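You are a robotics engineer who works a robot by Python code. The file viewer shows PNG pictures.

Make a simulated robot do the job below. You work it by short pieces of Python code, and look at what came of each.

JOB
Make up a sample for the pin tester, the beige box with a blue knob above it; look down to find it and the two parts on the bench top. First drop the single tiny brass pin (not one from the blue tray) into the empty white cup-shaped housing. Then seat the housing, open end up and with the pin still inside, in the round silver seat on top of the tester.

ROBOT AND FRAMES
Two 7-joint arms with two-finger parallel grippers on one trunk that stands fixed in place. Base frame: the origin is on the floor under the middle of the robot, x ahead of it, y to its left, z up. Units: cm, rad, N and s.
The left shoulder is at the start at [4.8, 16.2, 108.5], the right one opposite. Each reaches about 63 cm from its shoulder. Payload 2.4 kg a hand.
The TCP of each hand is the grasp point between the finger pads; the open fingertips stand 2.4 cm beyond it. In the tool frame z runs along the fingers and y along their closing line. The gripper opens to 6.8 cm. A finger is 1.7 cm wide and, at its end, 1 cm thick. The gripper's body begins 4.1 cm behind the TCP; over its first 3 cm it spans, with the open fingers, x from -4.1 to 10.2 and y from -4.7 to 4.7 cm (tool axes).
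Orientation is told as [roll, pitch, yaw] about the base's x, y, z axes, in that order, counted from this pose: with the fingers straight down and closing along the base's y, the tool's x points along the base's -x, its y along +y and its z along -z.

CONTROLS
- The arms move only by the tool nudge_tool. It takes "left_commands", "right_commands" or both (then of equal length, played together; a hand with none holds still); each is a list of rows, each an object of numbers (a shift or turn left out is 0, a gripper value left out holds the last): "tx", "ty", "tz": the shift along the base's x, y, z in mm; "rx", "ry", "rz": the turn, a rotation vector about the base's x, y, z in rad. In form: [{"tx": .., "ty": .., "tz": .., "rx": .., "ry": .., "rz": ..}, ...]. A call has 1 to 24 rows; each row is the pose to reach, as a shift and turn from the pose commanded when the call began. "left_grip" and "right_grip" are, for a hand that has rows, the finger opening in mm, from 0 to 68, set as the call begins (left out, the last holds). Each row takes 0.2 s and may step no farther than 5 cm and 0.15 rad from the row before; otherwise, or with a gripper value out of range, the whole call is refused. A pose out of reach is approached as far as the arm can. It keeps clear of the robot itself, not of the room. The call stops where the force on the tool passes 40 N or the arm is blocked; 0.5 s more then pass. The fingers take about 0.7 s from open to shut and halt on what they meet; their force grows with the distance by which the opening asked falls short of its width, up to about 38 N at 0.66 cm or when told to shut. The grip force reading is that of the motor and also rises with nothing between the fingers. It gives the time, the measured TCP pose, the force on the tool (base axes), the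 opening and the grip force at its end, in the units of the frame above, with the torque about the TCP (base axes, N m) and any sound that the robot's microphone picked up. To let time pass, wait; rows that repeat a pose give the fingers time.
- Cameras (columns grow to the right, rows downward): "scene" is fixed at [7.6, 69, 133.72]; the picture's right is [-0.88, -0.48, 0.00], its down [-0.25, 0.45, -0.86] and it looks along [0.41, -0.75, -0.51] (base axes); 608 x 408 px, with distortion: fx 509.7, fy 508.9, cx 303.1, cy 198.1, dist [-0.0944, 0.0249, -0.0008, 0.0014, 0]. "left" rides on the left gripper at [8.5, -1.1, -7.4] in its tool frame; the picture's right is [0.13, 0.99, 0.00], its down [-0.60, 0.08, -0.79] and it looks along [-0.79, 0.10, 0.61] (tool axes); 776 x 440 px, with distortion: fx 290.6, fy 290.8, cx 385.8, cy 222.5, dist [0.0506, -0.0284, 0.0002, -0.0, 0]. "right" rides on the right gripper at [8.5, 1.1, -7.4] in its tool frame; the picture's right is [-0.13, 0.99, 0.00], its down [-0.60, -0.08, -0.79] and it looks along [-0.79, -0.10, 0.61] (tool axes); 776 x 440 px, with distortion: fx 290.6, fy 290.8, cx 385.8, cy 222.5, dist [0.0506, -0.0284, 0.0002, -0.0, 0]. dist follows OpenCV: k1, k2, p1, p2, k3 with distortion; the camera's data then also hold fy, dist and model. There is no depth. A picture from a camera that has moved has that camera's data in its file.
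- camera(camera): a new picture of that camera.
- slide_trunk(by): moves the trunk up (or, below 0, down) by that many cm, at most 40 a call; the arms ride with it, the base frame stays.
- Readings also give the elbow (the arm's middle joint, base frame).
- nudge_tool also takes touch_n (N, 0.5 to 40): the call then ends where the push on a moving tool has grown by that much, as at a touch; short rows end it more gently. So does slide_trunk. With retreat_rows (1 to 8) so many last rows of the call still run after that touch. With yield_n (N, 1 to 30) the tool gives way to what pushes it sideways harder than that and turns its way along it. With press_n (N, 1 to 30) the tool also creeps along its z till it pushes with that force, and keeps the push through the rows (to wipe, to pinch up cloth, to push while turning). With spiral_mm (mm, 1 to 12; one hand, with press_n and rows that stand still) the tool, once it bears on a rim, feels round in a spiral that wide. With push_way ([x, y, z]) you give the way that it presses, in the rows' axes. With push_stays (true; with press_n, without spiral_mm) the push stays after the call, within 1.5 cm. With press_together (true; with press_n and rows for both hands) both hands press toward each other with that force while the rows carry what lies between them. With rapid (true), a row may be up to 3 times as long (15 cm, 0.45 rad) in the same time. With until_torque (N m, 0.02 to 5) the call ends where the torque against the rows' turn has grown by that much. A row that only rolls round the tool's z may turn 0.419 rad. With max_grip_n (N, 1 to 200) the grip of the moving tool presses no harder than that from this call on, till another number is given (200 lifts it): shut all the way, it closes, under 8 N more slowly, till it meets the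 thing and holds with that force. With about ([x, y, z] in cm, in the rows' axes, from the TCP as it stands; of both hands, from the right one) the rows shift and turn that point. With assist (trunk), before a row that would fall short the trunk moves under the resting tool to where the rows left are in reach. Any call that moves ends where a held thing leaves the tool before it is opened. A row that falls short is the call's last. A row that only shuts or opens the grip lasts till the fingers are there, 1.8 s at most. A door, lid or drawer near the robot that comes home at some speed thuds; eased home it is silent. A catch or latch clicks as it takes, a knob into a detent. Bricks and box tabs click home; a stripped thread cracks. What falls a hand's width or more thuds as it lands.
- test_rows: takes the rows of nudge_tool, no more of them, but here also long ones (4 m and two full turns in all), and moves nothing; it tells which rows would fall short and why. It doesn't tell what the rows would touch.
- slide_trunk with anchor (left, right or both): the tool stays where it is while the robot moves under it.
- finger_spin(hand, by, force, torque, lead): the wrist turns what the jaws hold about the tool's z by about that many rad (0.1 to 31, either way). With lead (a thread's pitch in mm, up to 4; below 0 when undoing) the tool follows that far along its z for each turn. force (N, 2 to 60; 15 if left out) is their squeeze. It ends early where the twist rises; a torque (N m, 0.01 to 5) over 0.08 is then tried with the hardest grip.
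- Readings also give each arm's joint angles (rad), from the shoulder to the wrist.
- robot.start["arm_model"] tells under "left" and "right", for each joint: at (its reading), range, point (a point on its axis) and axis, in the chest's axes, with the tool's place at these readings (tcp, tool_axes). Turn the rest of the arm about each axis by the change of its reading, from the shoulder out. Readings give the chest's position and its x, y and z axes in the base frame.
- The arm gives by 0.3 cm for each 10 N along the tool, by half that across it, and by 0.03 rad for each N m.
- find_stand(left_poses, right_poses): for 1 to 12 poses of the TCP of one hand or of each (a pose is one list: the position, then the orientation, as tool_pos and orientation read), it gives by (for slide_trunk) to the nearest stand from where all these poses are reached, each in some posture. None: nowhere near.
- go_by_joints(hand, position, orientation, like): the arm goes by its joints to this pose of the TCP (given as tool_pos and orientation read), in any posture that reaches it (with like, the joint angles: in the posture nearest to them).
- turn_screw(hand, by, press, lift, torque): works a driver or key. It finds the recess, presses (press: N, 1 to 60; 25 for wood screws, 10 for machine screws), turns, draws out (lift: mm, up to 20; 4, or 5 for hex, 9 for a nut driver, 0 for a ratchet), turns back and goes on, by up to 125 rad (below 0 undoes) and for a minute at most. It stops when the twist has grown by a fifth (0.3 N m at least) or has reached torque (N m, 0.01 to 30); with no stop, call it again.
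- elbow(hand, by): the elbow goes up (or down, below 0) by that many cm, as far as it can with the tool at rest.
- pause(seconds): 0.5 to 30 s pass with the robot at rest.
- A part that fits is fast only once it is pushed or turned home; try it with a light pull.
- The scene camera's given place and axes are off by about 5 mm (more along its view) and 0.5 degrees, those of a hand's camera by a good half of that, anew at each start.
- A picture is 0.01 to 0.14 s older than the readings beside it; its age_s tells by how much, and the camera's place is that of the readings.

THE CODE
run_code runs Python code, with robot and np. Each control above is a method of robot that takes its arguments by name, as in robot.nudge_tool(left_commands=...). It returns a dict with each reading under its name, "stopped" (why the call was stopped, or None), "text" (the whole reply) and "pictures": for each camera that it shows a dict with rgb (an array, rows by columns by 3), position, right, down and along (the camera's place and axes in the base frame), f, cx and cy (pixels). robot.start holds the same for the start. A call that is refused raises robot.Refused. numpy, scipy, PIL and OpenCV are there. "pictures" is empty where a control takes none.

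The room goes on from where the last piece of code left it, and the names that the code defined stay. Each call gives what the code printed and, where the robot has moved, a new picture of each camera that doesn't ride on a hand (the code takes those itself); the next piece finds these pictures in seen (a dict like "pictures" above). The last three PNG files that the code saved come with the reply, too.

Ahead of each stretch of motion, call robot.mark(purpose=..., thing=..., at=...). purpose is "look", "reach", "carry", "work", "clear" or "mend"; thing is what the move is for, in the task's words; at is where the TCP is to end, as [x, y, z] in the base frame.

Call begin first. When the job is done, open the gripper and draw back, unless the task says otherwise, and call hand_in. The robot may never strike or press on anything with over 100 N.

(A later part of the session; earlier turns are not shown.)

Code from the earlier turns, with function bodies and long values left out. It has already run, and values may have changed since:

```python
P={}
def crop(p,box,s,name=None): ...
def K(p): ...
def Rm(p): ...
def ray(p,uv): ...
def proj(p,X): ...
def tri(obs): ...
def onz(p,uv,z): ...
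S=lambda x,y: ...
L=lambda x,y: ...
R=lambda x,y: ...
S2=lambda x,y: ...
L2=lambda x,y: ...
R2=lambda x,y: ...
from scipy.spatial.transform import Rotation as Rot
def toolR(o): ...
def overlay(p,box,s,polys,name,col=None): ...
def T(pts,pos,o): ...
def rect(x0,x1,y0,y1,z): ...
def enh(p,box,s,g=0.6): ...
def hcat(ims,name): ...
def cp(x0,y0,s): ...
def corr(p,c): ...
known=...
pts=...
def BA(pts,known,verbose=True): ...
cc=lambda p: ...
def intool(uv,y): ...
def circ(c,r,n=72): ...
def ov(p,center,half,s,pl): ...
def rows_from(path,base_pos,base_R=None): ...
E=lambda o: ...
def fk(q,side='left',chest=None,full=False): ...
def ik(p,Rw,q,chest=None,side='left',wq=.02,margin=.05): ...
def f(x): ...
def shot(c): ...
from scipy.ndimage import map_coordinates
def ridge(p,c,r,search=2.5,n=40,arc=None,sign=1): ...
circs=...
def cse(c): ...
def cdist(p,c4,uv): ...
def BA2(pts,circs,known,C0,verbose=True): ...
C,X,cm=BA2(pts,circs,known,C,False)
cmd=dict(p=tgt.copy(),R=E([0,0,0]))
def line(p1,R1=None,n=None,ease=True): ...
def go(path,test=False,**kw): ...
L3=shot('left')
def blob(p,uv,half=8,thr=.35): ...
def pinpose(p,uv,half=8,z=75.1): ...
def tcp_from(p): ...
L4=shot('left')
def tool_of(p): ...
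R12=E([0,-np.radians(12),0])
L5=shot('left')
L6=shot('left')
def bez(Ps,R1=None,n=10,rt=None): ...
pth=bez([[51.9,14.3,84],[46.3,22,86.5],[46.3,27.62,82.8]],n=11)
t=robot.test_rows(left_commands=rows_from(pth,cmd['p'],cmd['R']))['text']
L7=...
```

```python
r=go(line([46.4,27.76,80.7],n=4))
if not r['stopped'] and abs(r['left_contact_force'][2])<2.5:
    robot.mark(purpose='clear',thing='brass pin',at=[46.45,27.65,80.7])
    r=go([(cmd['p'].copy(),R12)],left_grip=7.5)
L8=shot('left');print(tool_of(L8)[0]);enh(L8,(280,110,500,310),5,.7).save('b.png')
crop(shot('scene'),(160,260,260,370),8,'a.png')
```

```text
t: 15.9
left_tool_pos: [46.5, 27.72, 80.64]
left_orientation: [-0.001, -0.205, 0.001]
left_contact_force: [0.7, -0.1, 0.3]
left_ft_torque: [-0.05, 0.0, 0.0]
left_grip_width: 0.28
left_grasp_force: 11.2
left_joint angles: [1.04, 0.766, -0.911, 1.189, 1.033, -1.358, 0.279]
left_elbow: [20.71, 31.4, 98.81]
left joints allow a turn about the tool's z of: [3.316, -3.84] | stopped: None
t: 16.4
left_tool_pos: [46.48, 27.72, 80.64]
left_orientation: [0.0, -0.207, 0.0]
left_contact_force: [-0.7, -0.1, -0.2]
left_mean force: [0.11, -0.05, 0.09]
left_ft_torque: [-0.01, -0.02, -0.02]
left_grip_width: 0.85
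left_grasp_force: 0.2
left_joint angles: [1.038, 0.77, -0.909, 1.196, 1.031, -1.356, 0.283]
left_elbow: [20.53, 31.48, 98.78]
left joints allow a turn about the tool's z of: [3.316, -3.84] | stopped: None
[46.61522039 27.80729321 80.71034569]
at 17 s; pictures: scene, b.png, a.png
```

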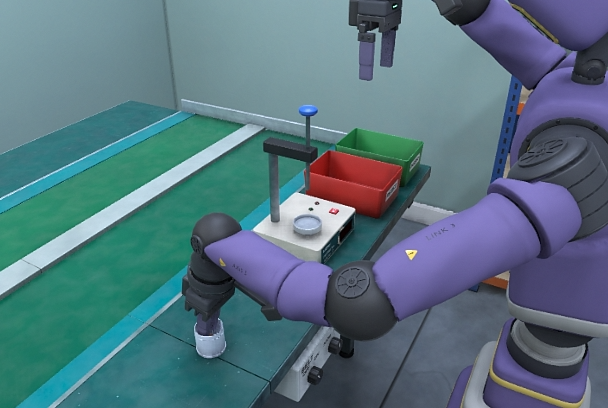

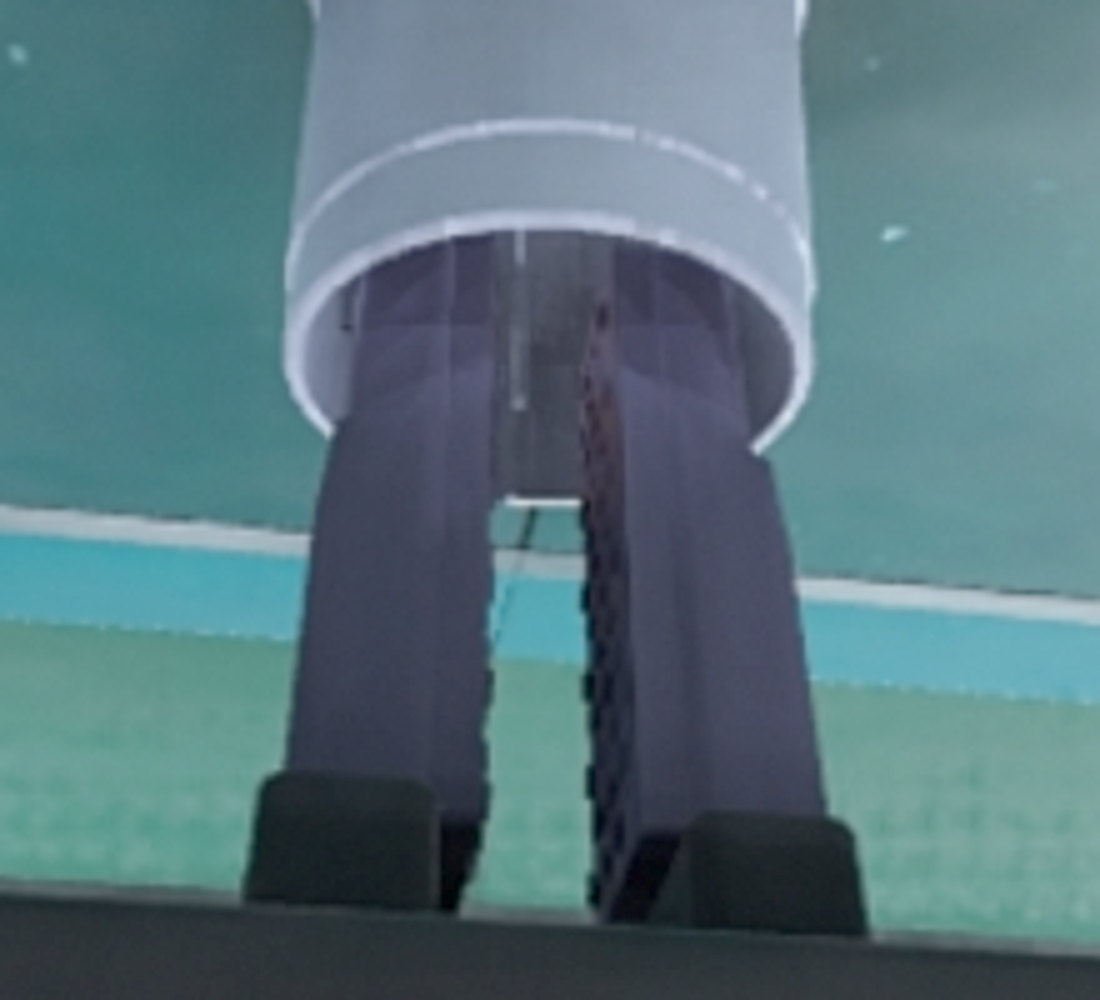

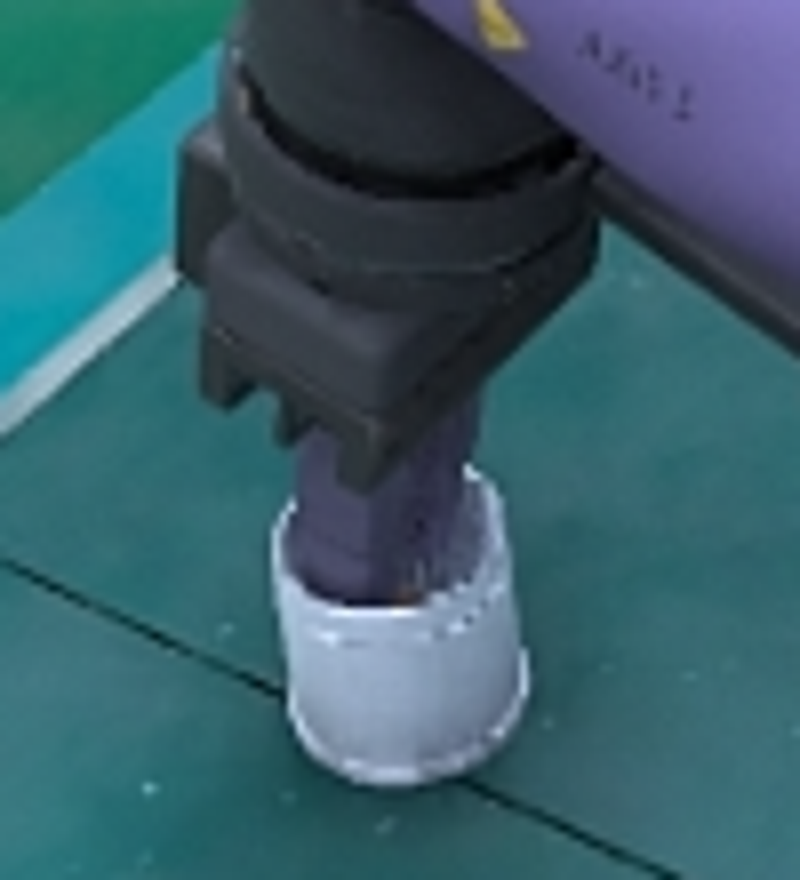

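```python
def box(x0,x1,y0,y1,z0,z1):
    return [rect(x0,x1,y0,y1,z0),rect(x0,x1,y0,y1,z1)]+[[[x,y,z0],[x,y,z1]] for x in(x0,x1) for y in (y0,y1)]
S8=shot('scene')
pl=box(44.4,54,-2.6,-.55,94.6,96.5)+[[[45.68,-1.57,88.7],[45.68,-1.57,104]]]
a=overlay(cc(S8),(255,95,335,215),8,pl,'tmp.jpg','red');b=overlay(cc(P['left']),(20,75,180,200),6,pl,'tmp.jpg','red');hcat([a,b],'a.png')
```

```text
at 17 s; pictures: a.png
```

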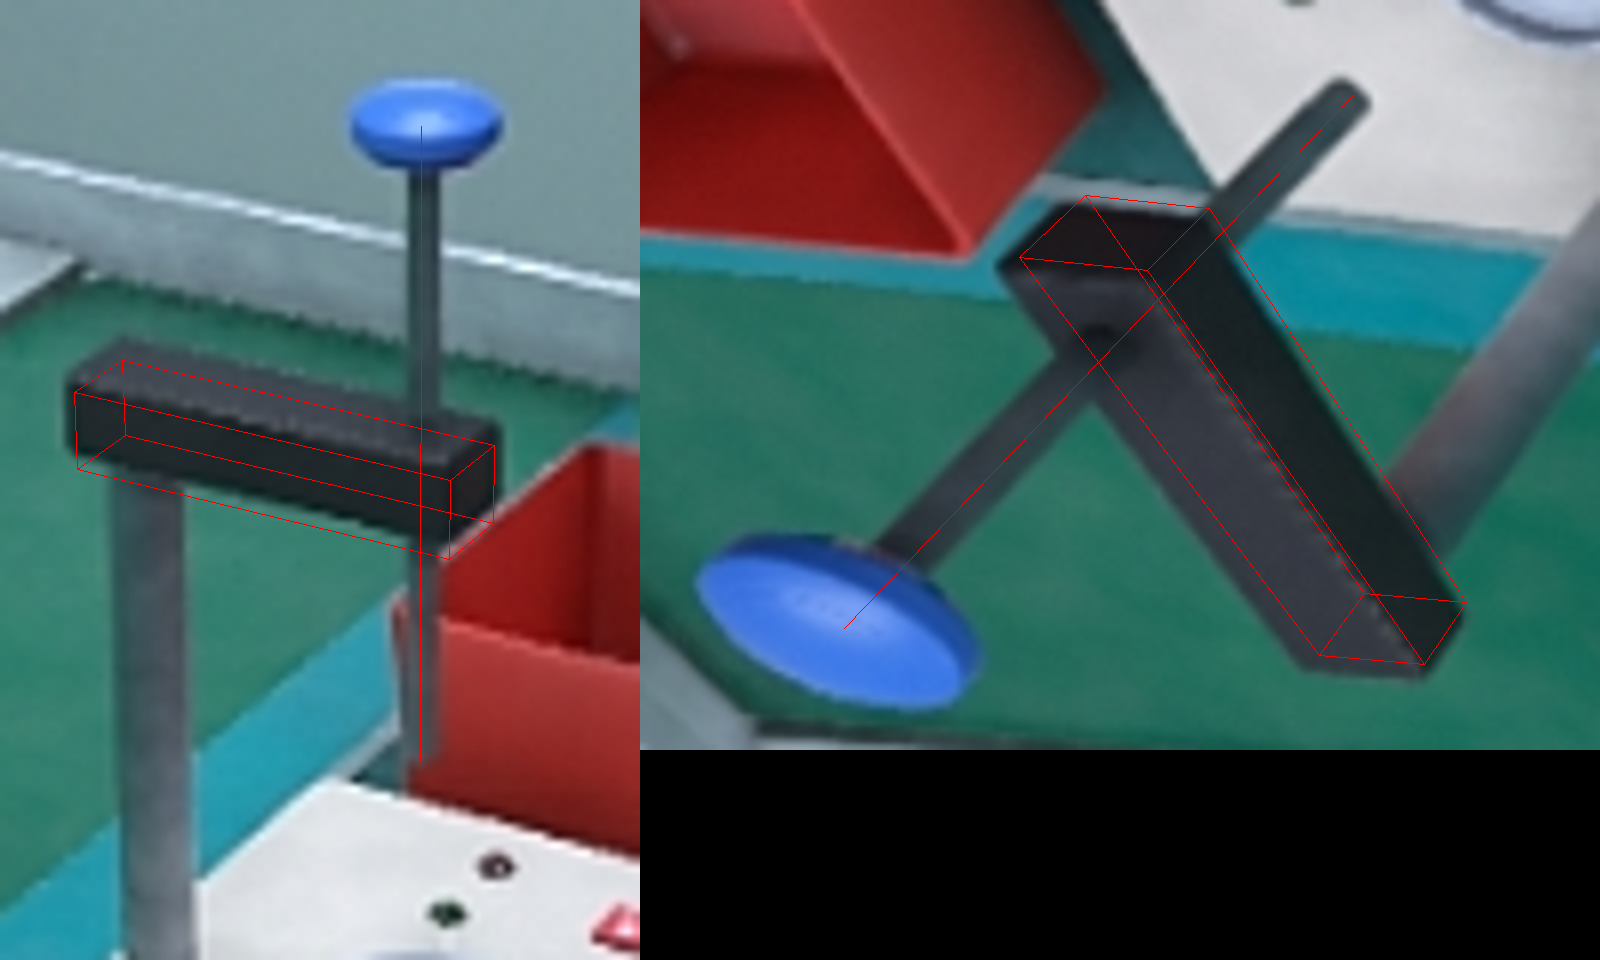

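```python
robot.mark(purpose='clear',thing='brass pin',at=[46.2,27.7,83.4])
r=go(line([46.1,27.72,83.4],n=3))
L9=shot('left');print(tool_of(L9)[0]);enh(L9,(280,40,500,240),5,.7).save('b.png')
crop(shot('scene'),(160,260,300,400),7,'a.png')
R50=E([0,-np.radians(50),0])
pth=[([44.2,27.7,82],R50),([45.8,27.7,79],R50),([45,27.7,84],R50),([42,15,87],R50),([42,3,87],R50),([44.7,-1.6,86.9],R50),([44.7,-1.6,85.1],R50),([39,-1.6,89],R50)]
print(robot.test_rows(left_commands=rows_from(pth,cmd['p'],cmd['R']))['text'])
```

```text
t: 17.6
left_tool_pos: [46.23, 27.65, 83.41]
left_orientation: [0.0, -0.207, 0.001]
left_contact_force: [0.7, -0.1, 0.4]
left_ft_torque: [-0.02, 0.02, 0.0]
left_grip_width: 0.85
left_grasp_force: 0.1
left_joint angles: [1.07, 0.812, -0.888, 1.288, 1.052, -1.44, 0.318]
left_elbow: [20.18, 32.0, 99.82]
left joints allow a turn about the tool's z of: [3.316, -3.84] | stopped: None
[46.27543883 27.74312058 83.49912562]
every row is in reach
at 18 s; pictures: scene, b.png, a.png
```

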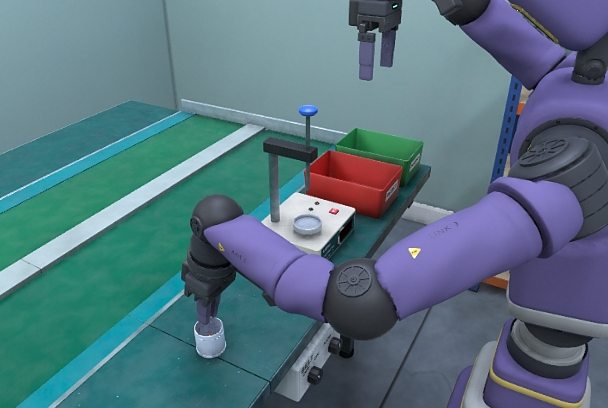

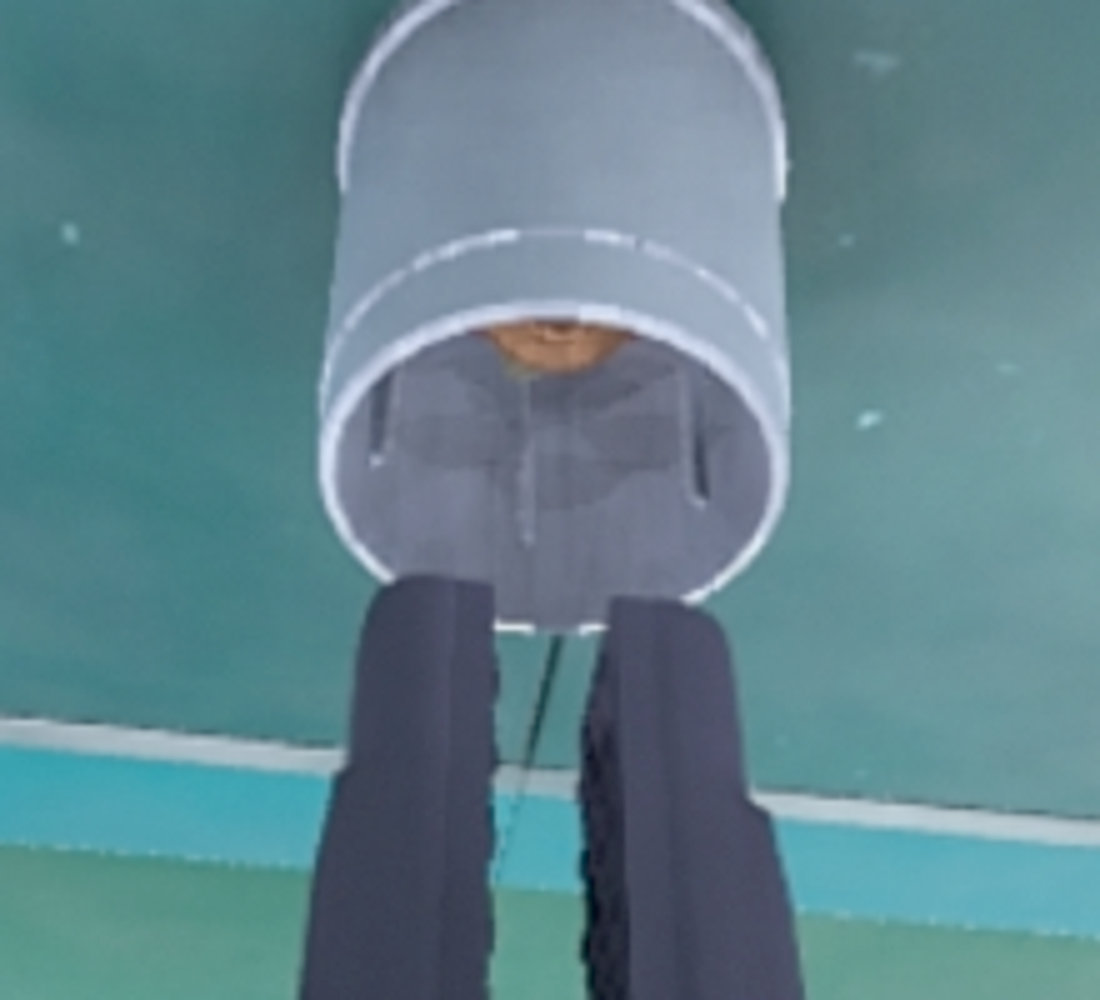

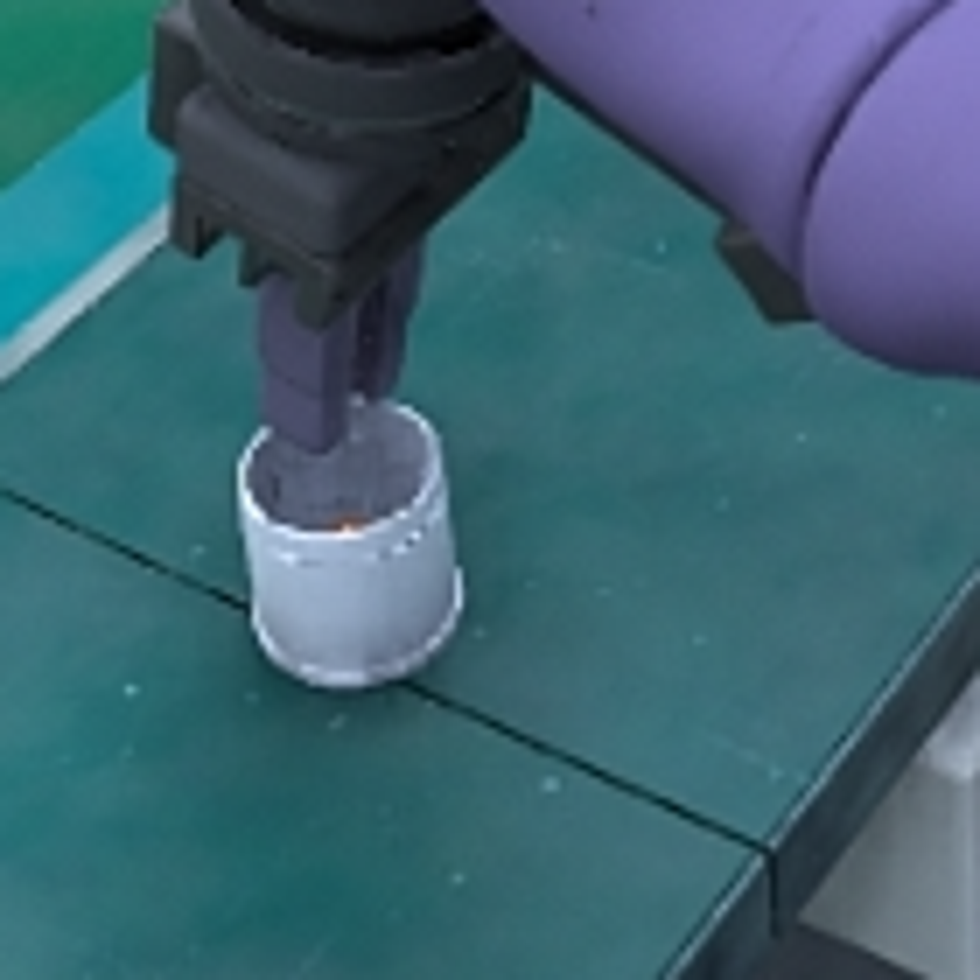

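```python
hcat([enh(L7,(370,100,420,135),16,.8),enh(L9,(365,90,415,125),16,.8)],'a.png')
hr=X['hrim']
def rimobs(p,c=None,search=4):
    c=hr[:3]+[.05,.03,0] if c is None else c
    uv=ridge(p,c,2.07,search);g=p['rgb'].astype(float).mean(2);v=map_coordinates(g,[uv[:,1],uv[:,0]],order=1)
    return uv[v>.75*np.percentile(v,80)]
for p in (L3,L7,L8,L9): circs['hrim']['obs'].append((p,rimobs(p)))
circs['hrim']['init']=list(hr);circs['srim']['init']=list(X['srim'])
pts['speck'].append((L3,(671/2-.25,95/2-.25)))
pts['corner2'].append((L3,(275/2-.25,629/2-.25)));pts['cbase'].append((L3,(350/2-.25,486/2-.25)));pts['cbase'].append((L4,(297/2-.25,340/2-.25)));pts['corner2'].append((L4,(208/2-.25,518/2-.25)))
C,X,cm=BA2(pts,circs,known,C)
```

```text
[[ 0.2019 -0.2931 -0.836  -0.0041  0.0034 -0.0013]
 [-0.2195 -0.3565  0.0369  0.0021 -0.0032  0.0027]
 [-0.226  -0.1207  0.054   0.0036 -0.0009 -0.005 ]] [0.78275556 2.32625058]
pin [array([45.66, 15.93, 75.21]), [-0.0, 0.0], [-0.1, -0.3], [-0.2, -0.3], [0.1, 0.3]]
corner [array([40.89,  3.25, 79.95]), [0.0, 0.1], [-0.1, 0.4], [0.0, -0.3]]
corner2 [array([54.88,  3.18, 79.88]), [0.1, -0.8], [-0.1, -0.3], [-0.9, -0.2], [0.2, -0.0], [0.0, 0.2], [0.1, -0.0]]
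speck [array([41.74, 13.37, 75.01]), [-0.4, -0.2], [-0.2, -0.0], [-0.0, 0.0], [0.1, 0.1]]
ledg [array([48.63, -8.47, 80.06]), [-0.1, 0.0], [-0.1, 0.1], [0.0, -0.1]]
ledr [array([ 48.64, -11.17,  80.09]), [0.2, -0.1], [0.2, -0.1], [-0.1, 0.1]]
btn [array([44.21, -9.99, 80.18]), [-0.2, 0.1], [-0.1, -0.0], [0.1, -0.0]]
knob [array([ 45.59,  -1.51, 104.1 ]), [0.1, 0.4], [-0.1, -0.1], [0.8, 0.1]]
probe [array([45.69, -1.55, 88.76]), [0.0, -0.1], [0.0, 0.1]]
cbase [array([54.72,  3.28, 75.31]), [-0.4, 0.2], [0.2, 0.2], [0.4, 0.3], [-0.3, -0.4]]
dimple [array([45.82, -1.74, 81.14]), [-0.0, -0.1], [0.0, 0.0]]
hrim [array([46.73, 27.67, 79.32,  2.07]), (40, 0.14), (40, 0.22), (39, 0.22), (40, 0.15), (40, 0.39), (30, 0.2), (29, 0.27), (32, 0.11)]
srim [array([45.65, -1.51, 81.87,  2.62]), (19, 0.43), (14, 0.53), (12, 0.27), (8, 0.33)]
at 18 s; pictures: a.png
```

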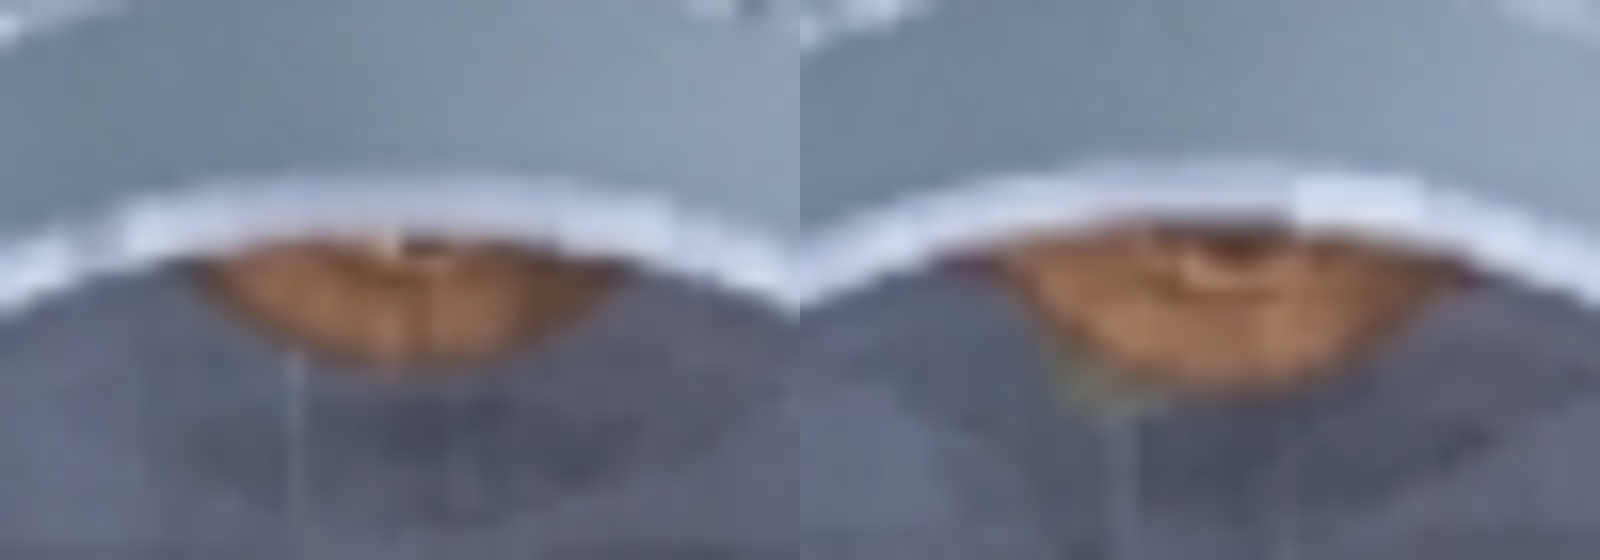

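```python
robot.mark(purpose='reach',thing='white housing',at=[45.8,27.67,79.05])
pth=bez([[44.3,27.7,83.6],[43.1,27.69,81.3]],R50,n=9)
r=go(pth,left_grip=62,max_grip_n=12)
L10=shot('left');print(tool_of(L10)[0]);hr=X['hrim']
overlay(cc(L10),(0,0,776,440),2,[circ(hr,hr[3]),circ([hr[0],hr[1],75.02],2.25)],'b.png')
crop(shot('scene'),(160,240,360,408),6,'a.png')
```

```text
t: 19.6
left_tool_pos: [43.12, 27.7, 81.38]
left_orientation: [-0.003, -0.873, 0.001]
left_contact_force: [-0.5, -0.2, 0.8]
left_ft_torque: [0.01, 0.03, 0.01]
left_grip_width: 6.23
left_grasp_force: 0.0
left_joint angles: [0.489, 1.136, -0.78, 1.843, 0.365, -0.691, 0.972]
left_elbow: [10.81, 37.06, 98.12]
left joints allow a turn about the tool's z of: [5.061, -4.014] | stopped: None
[43.30523141 27.68961553 81.4345168 ]
at 20 s; pictures: scene, b.png, a.png
```

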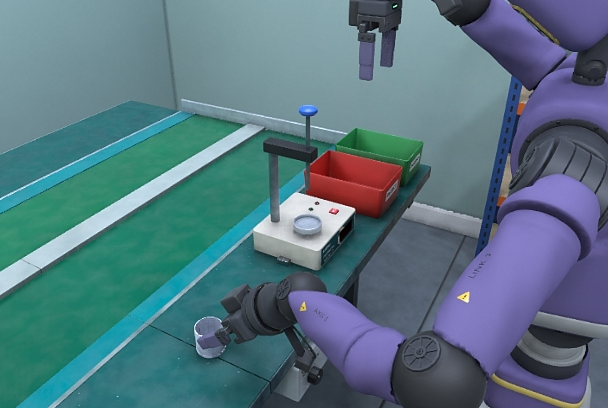

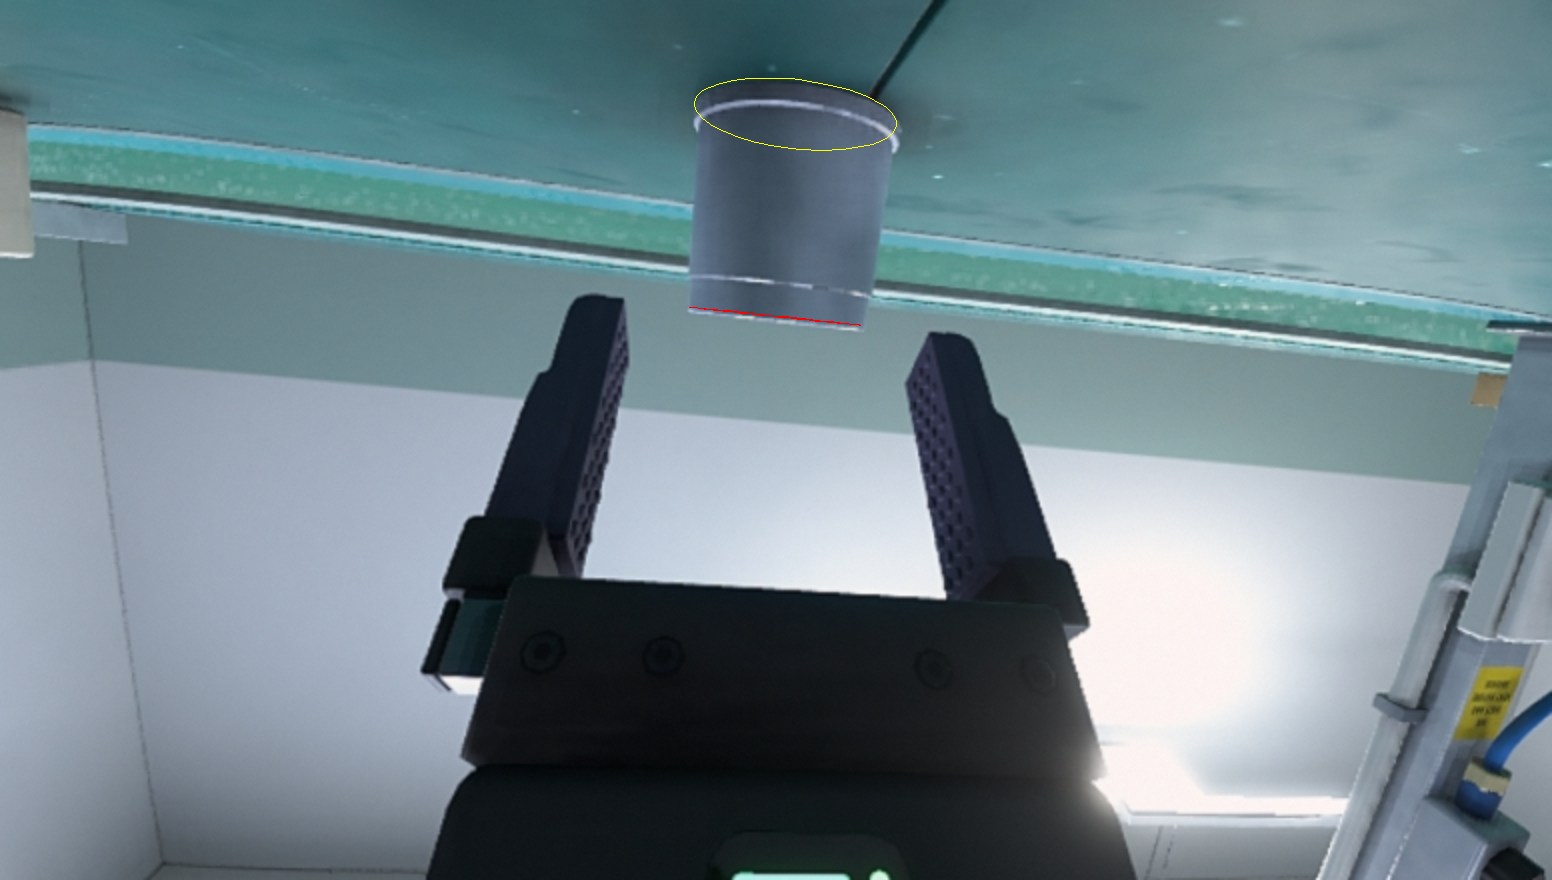

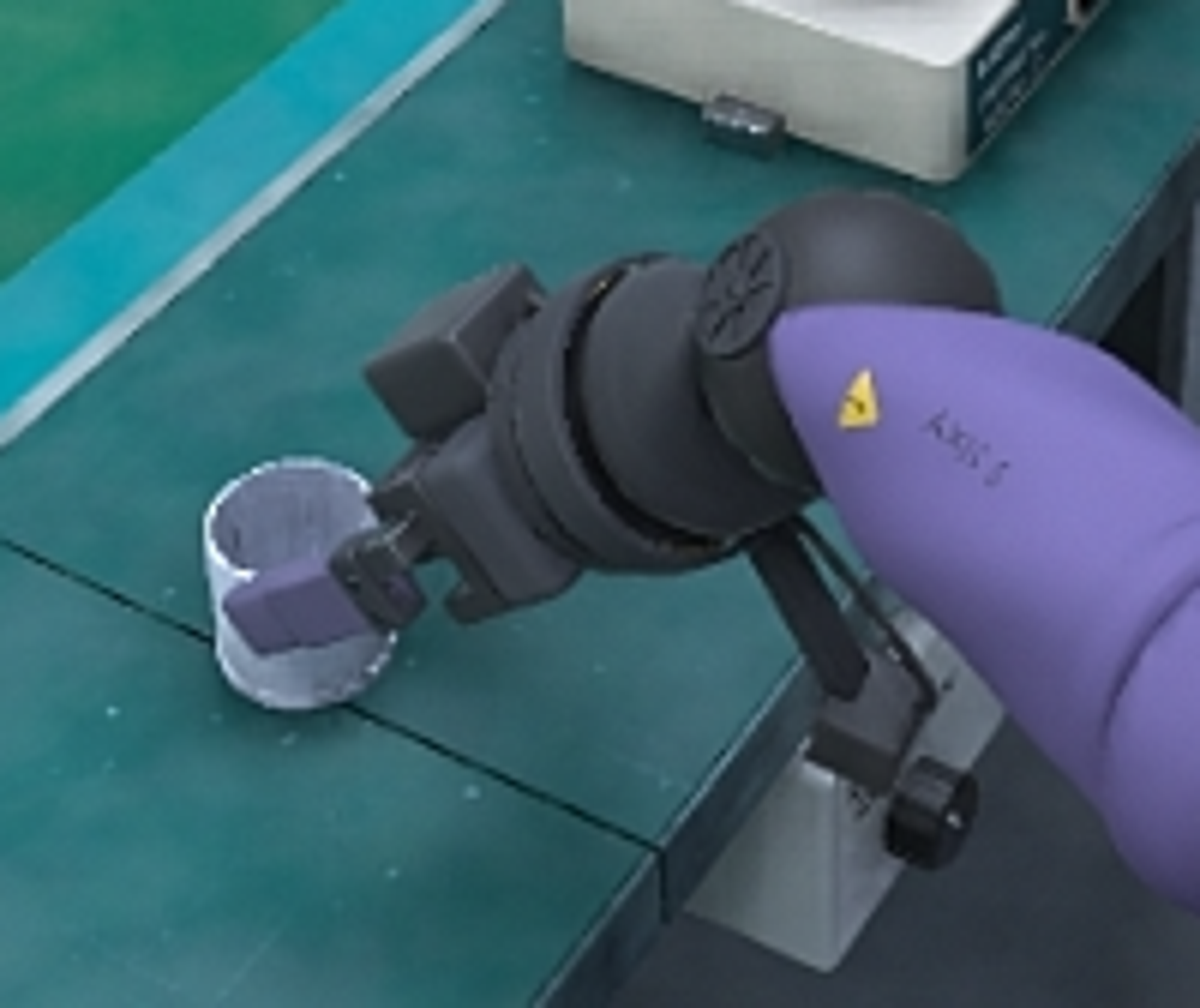

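```python
r=go(line([45.66,27.72,79.0],n=5),touch_n=4)
if not r['stopped']:
    L11=shot('left');print(tool_of(L11)[0])
    r=go([(cmd['p'].copy(),R50)],left_grip=0,max_grip_n=14)
L12=shot('left');print(tool_of(L12)[0])
overlay(cc(L12),(0,0,776,440),2,[circ(hr,hr[3]),circ([hr[0],hr[1],75.02],2.25)],'b.png')
S12=shot('scene');crop(S12,(160,240,360,408),6,'a.png')
```

```text
t: 21.6
left_tool_pos: [45.71, 27.66, 79.01]
left_orientation: [-0.003, -0.873, -0.001]
left_contact_force: [0.0, -0.5, -0.6]
left_ft_torque: [0.01, 0.01, -0.01]
left_grip_width: 6.23
left_grasp_force: 0.0
left_joint angles: [0.569, 1.004, -0.824, 1.637, 0.386, -0.628, 0.867]
left_elbow: [12.8, 35.62, 96.26]
left joints allow a turn about the tool's z of: [5.236, -4.189] | stopped: None
[45.83677738 27.72322557 79.0697712 ]
t: 23.7
left_tool_pos: [45.67, 27.63, 79.06]
left_orientation: [-0.007, -0.871, 0.005]
left_contact_force: [-0.7, 1.1, 0.5]
left_mean force: [0.15, 0.14, 0.23]
left_ft_torque: [-0.01, -0.01, 0.04]
left_grip_width: 4.35
left_grasp_force: 11.7
left_joint angles: [0.567, 1.005, -0.822, 1.641, 0.389, -0.628, 0.867]
left_elbow: [12.5, 35.27, 96.15]
left joints allow a turn about the tool's z of: [5.236, -4.189] | stopped: None
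[45.8069612  27.69701079 79.11993111]
at 24 s; pictures: scene, b.png, a.png
```

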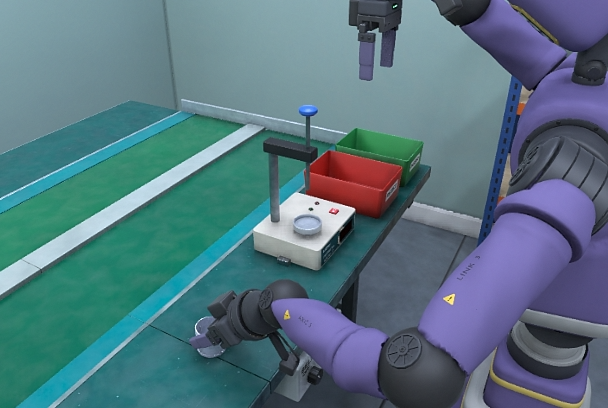

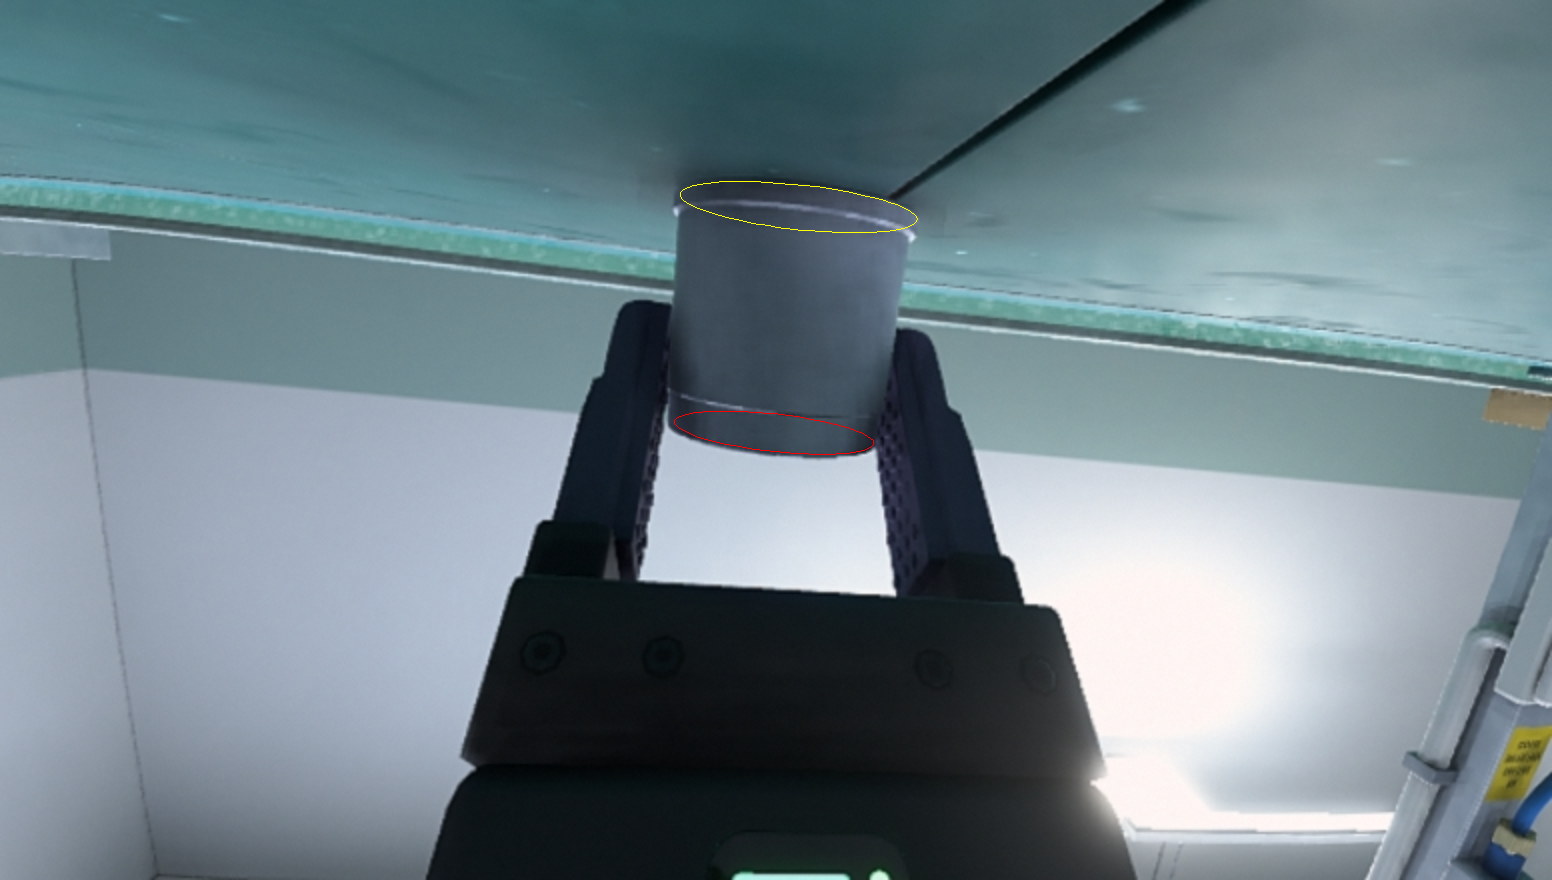

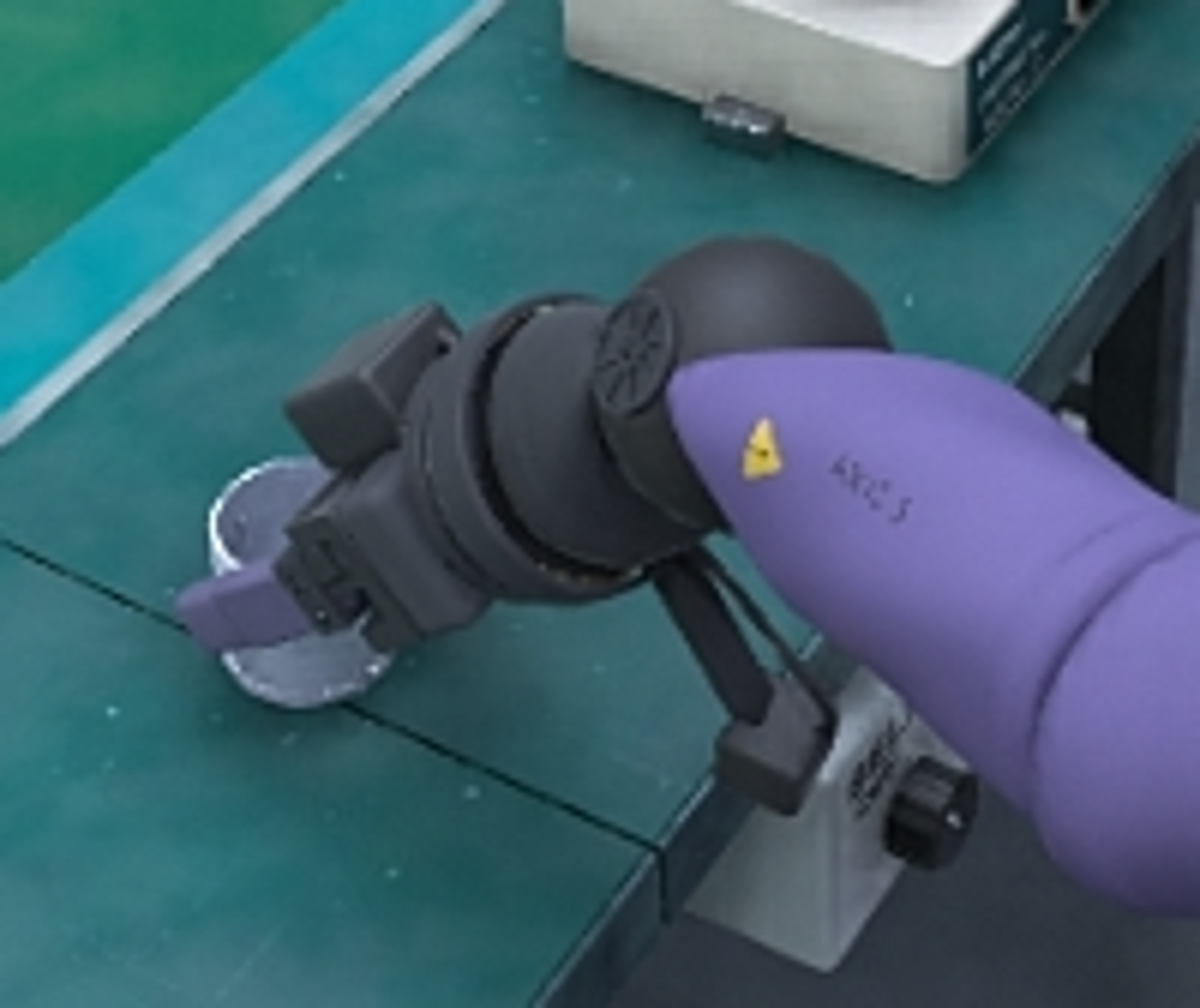

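```python
pth=bez([[45.4,27.7,88],[41.5,14,87.2],[40.5,1.5,86.9],[44.59,-1.43,86.8]],n=18)
print([p.round(1).tolist() for p,_ in pth])
t=robot.test_rows(left_commands=rows_from(pth,cmd['p'],cmd['R']))['text'];print(t)
if 'every row' in t:
    robot.mark(purpose='carry',thing='white housing',at=[44.7,-1.5,85.2])
    r=go(pth)
    L13=shot('left');S13=shot('scene');R13=shot('right');print(tool_of(L13)[0]);sr=X['srim']
    overlay(cc(L13),(230,40,560,330),4,[circ(sr,sr[3])],'b.png')
    overlay(cc(S13),(260,160,380,260),9,[circ(sr,sr[3])],'a.png')
    overlay(cc(R13),(320,30,440,150),8,[circ(sr,sr[3])],'c.png')
```

```text
[[45.7, 27.7, 79.3], [45.6, 27.6, 80.0], [45.5, 27.3, 81.2], [45.2, 26.5, 82.7], [44.8, 25.0, 84.1], [44.3, 23.0, 85.1], [43.8, 20.5, 85.9], [43.2, 17.7, 86.4], [42.8, 14.8, 86.7], [42.4, 11.9, 86.9], [42.2, 9.1, 87.0], [42.2, 6.4, 87.0], [42.3, 4.0, 86.9], [42.7, 1.9, 86.9], [43.2, 0.3, 86.9], [43.9, -0.7, 86.8], [44.4, -1.3, 86.8], [44.6, -1.4, 86.8]]
every row is in reach
t: 28.5
left_tool_pos: [44.45, -1.23, 86.81]
left_orientation: [-0.006, -0.871, 0.004]
left_contact_force: [0.3, 0.5, -0.3]
left_ft_torque: [-0.01, 0.01, 0.01]
left_grip_width: 4.36
left_grasp_force: 11.4
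left_joint angles: [0.876, 0.182, -1.086, 1.745, -0.014, -1.527, 1.096]
left_elbow: [22.38, 18.32, 92.47]
left joints allow a turn about the tool's z of: [4.887, -2.094] | stopped: None
[44.70919178 -1.38174883 86.69938991]
at 29 s; pictures: scene, b.png, a.png, c.png
```

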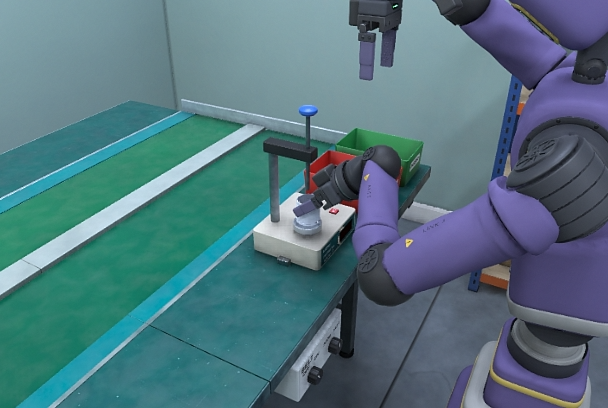

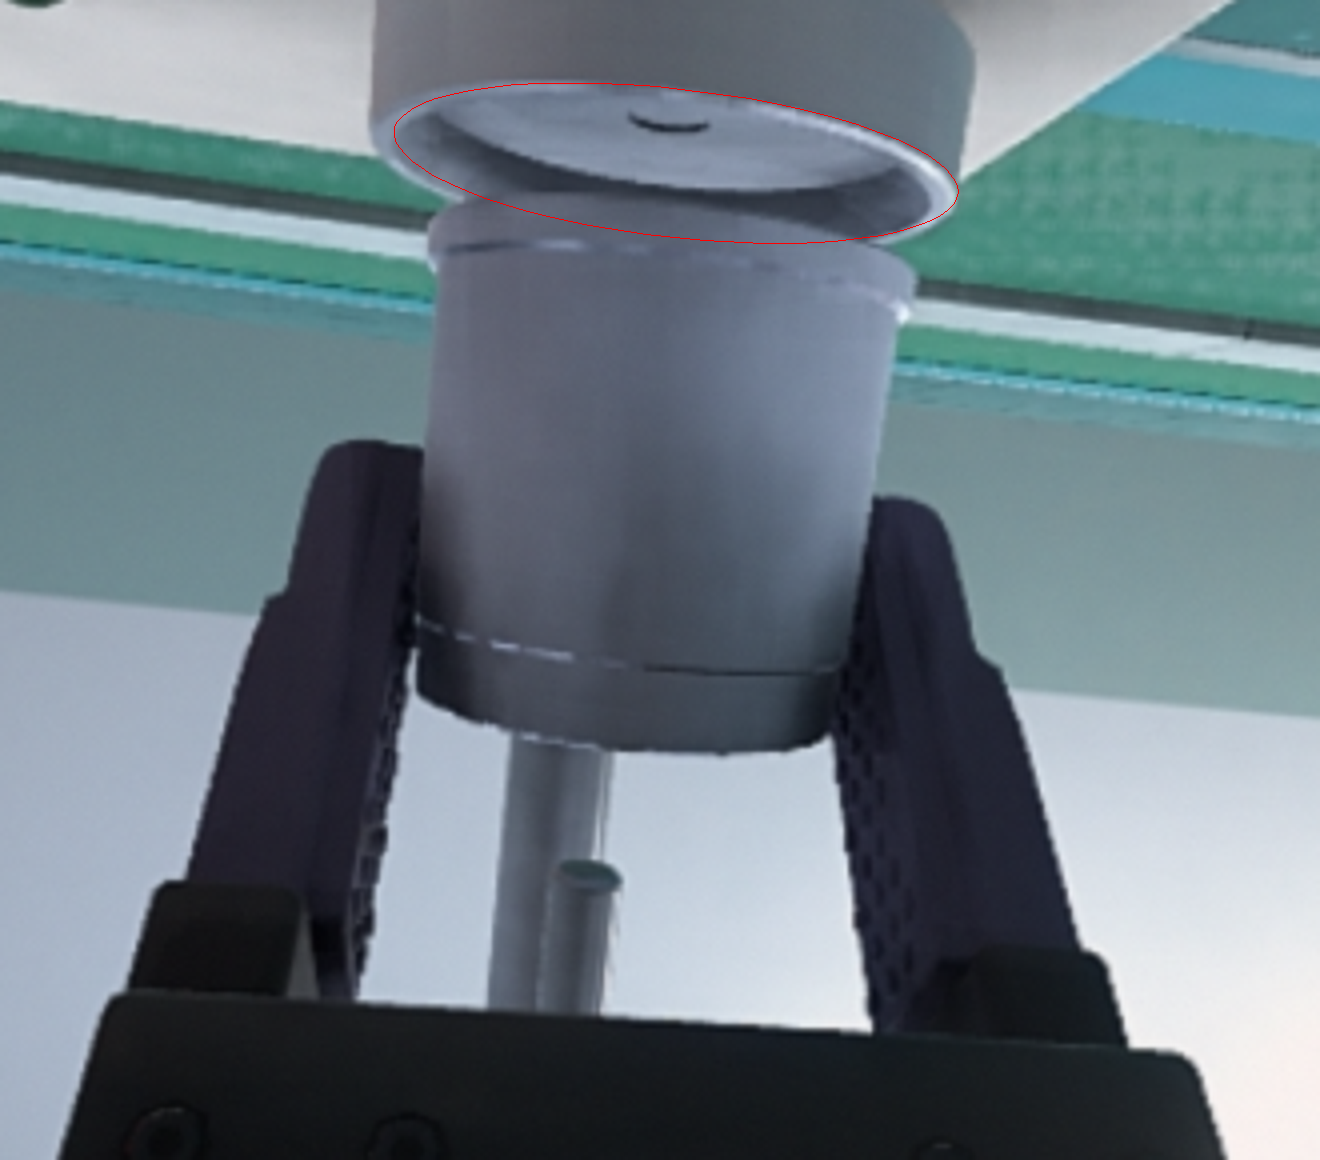

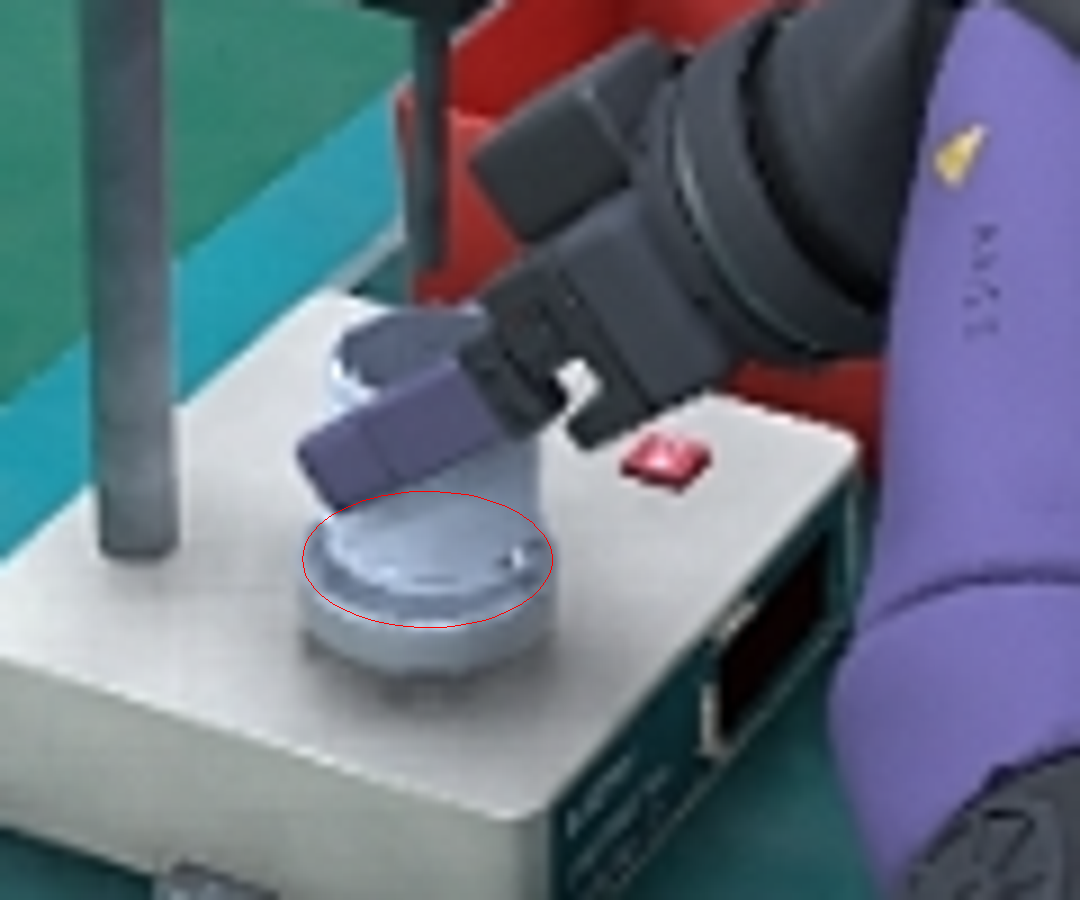

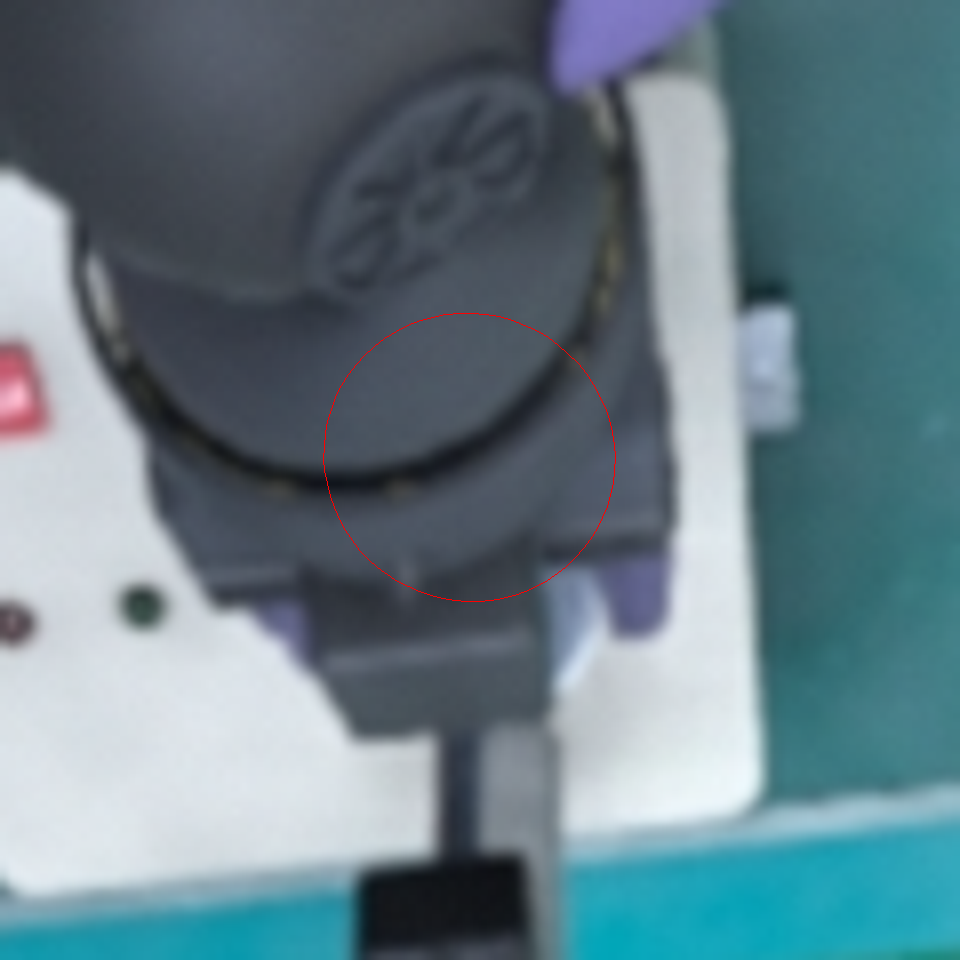

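```python
def bearing(p,a,b):
    o,d1=ray(cc(p),a);_,d2=ray(cc(p),b);a1=np.arctan2(d1[1],d1[0]);a2=np.arctan2(d2[1],d2[0]);return o,(a1+a2)/2,abs(a1-a2)/2
c4=cp(230,40,4)
for n,a,b in [('seat',(370,125),(959,190)),('seat low',(375,20),(974,65)),('flange',(428,240),(917,283)),('body',(432,330),(890,380))]:
    o,m,hw=bearing(L13,c4(*a),c4(*b));D=(45.65-o[0])/np.cos(m);print(n,'y',round(o[1]+D*np.sin(m),3),'r',round(D*np.sin(hw),3))
print('probe',tri([(cc(L13),c4(590,876)),(cc(P['left']),L(93,403)[1]),(cc(S13),cp(260,160,9)(426,268))]))
hb=np.array([45.65,-1.4,82.75])
a=overlay(cc(S13),(285,190,330,240),20,[circ(sr,2.75),circ(hb,2.27),circ(hb+[0,0,4.3],2.15)],'tmp.jpg');b=enh(S13,(285,190,330,240),20,1.0);hcat([a,b],'a.png')
overlay(cc(L13),(310,45,490,240),6,[circ(sr+[0,-.08,0,0],2.75),circ(hb,2.27),circ(hb+[0,0,4.3],2.15)],'b.png')
```

```text
seat y -1.62 r 2.723
seat low y -1.643 r 2.7
flange y -1.452 r 2.322
body y -1.462 r 2.223
probe (array([45.65, -1.56, 88.82]), [0.08, 0.09, 0.06])
at 29 s; pictures: a.png, b.png
```

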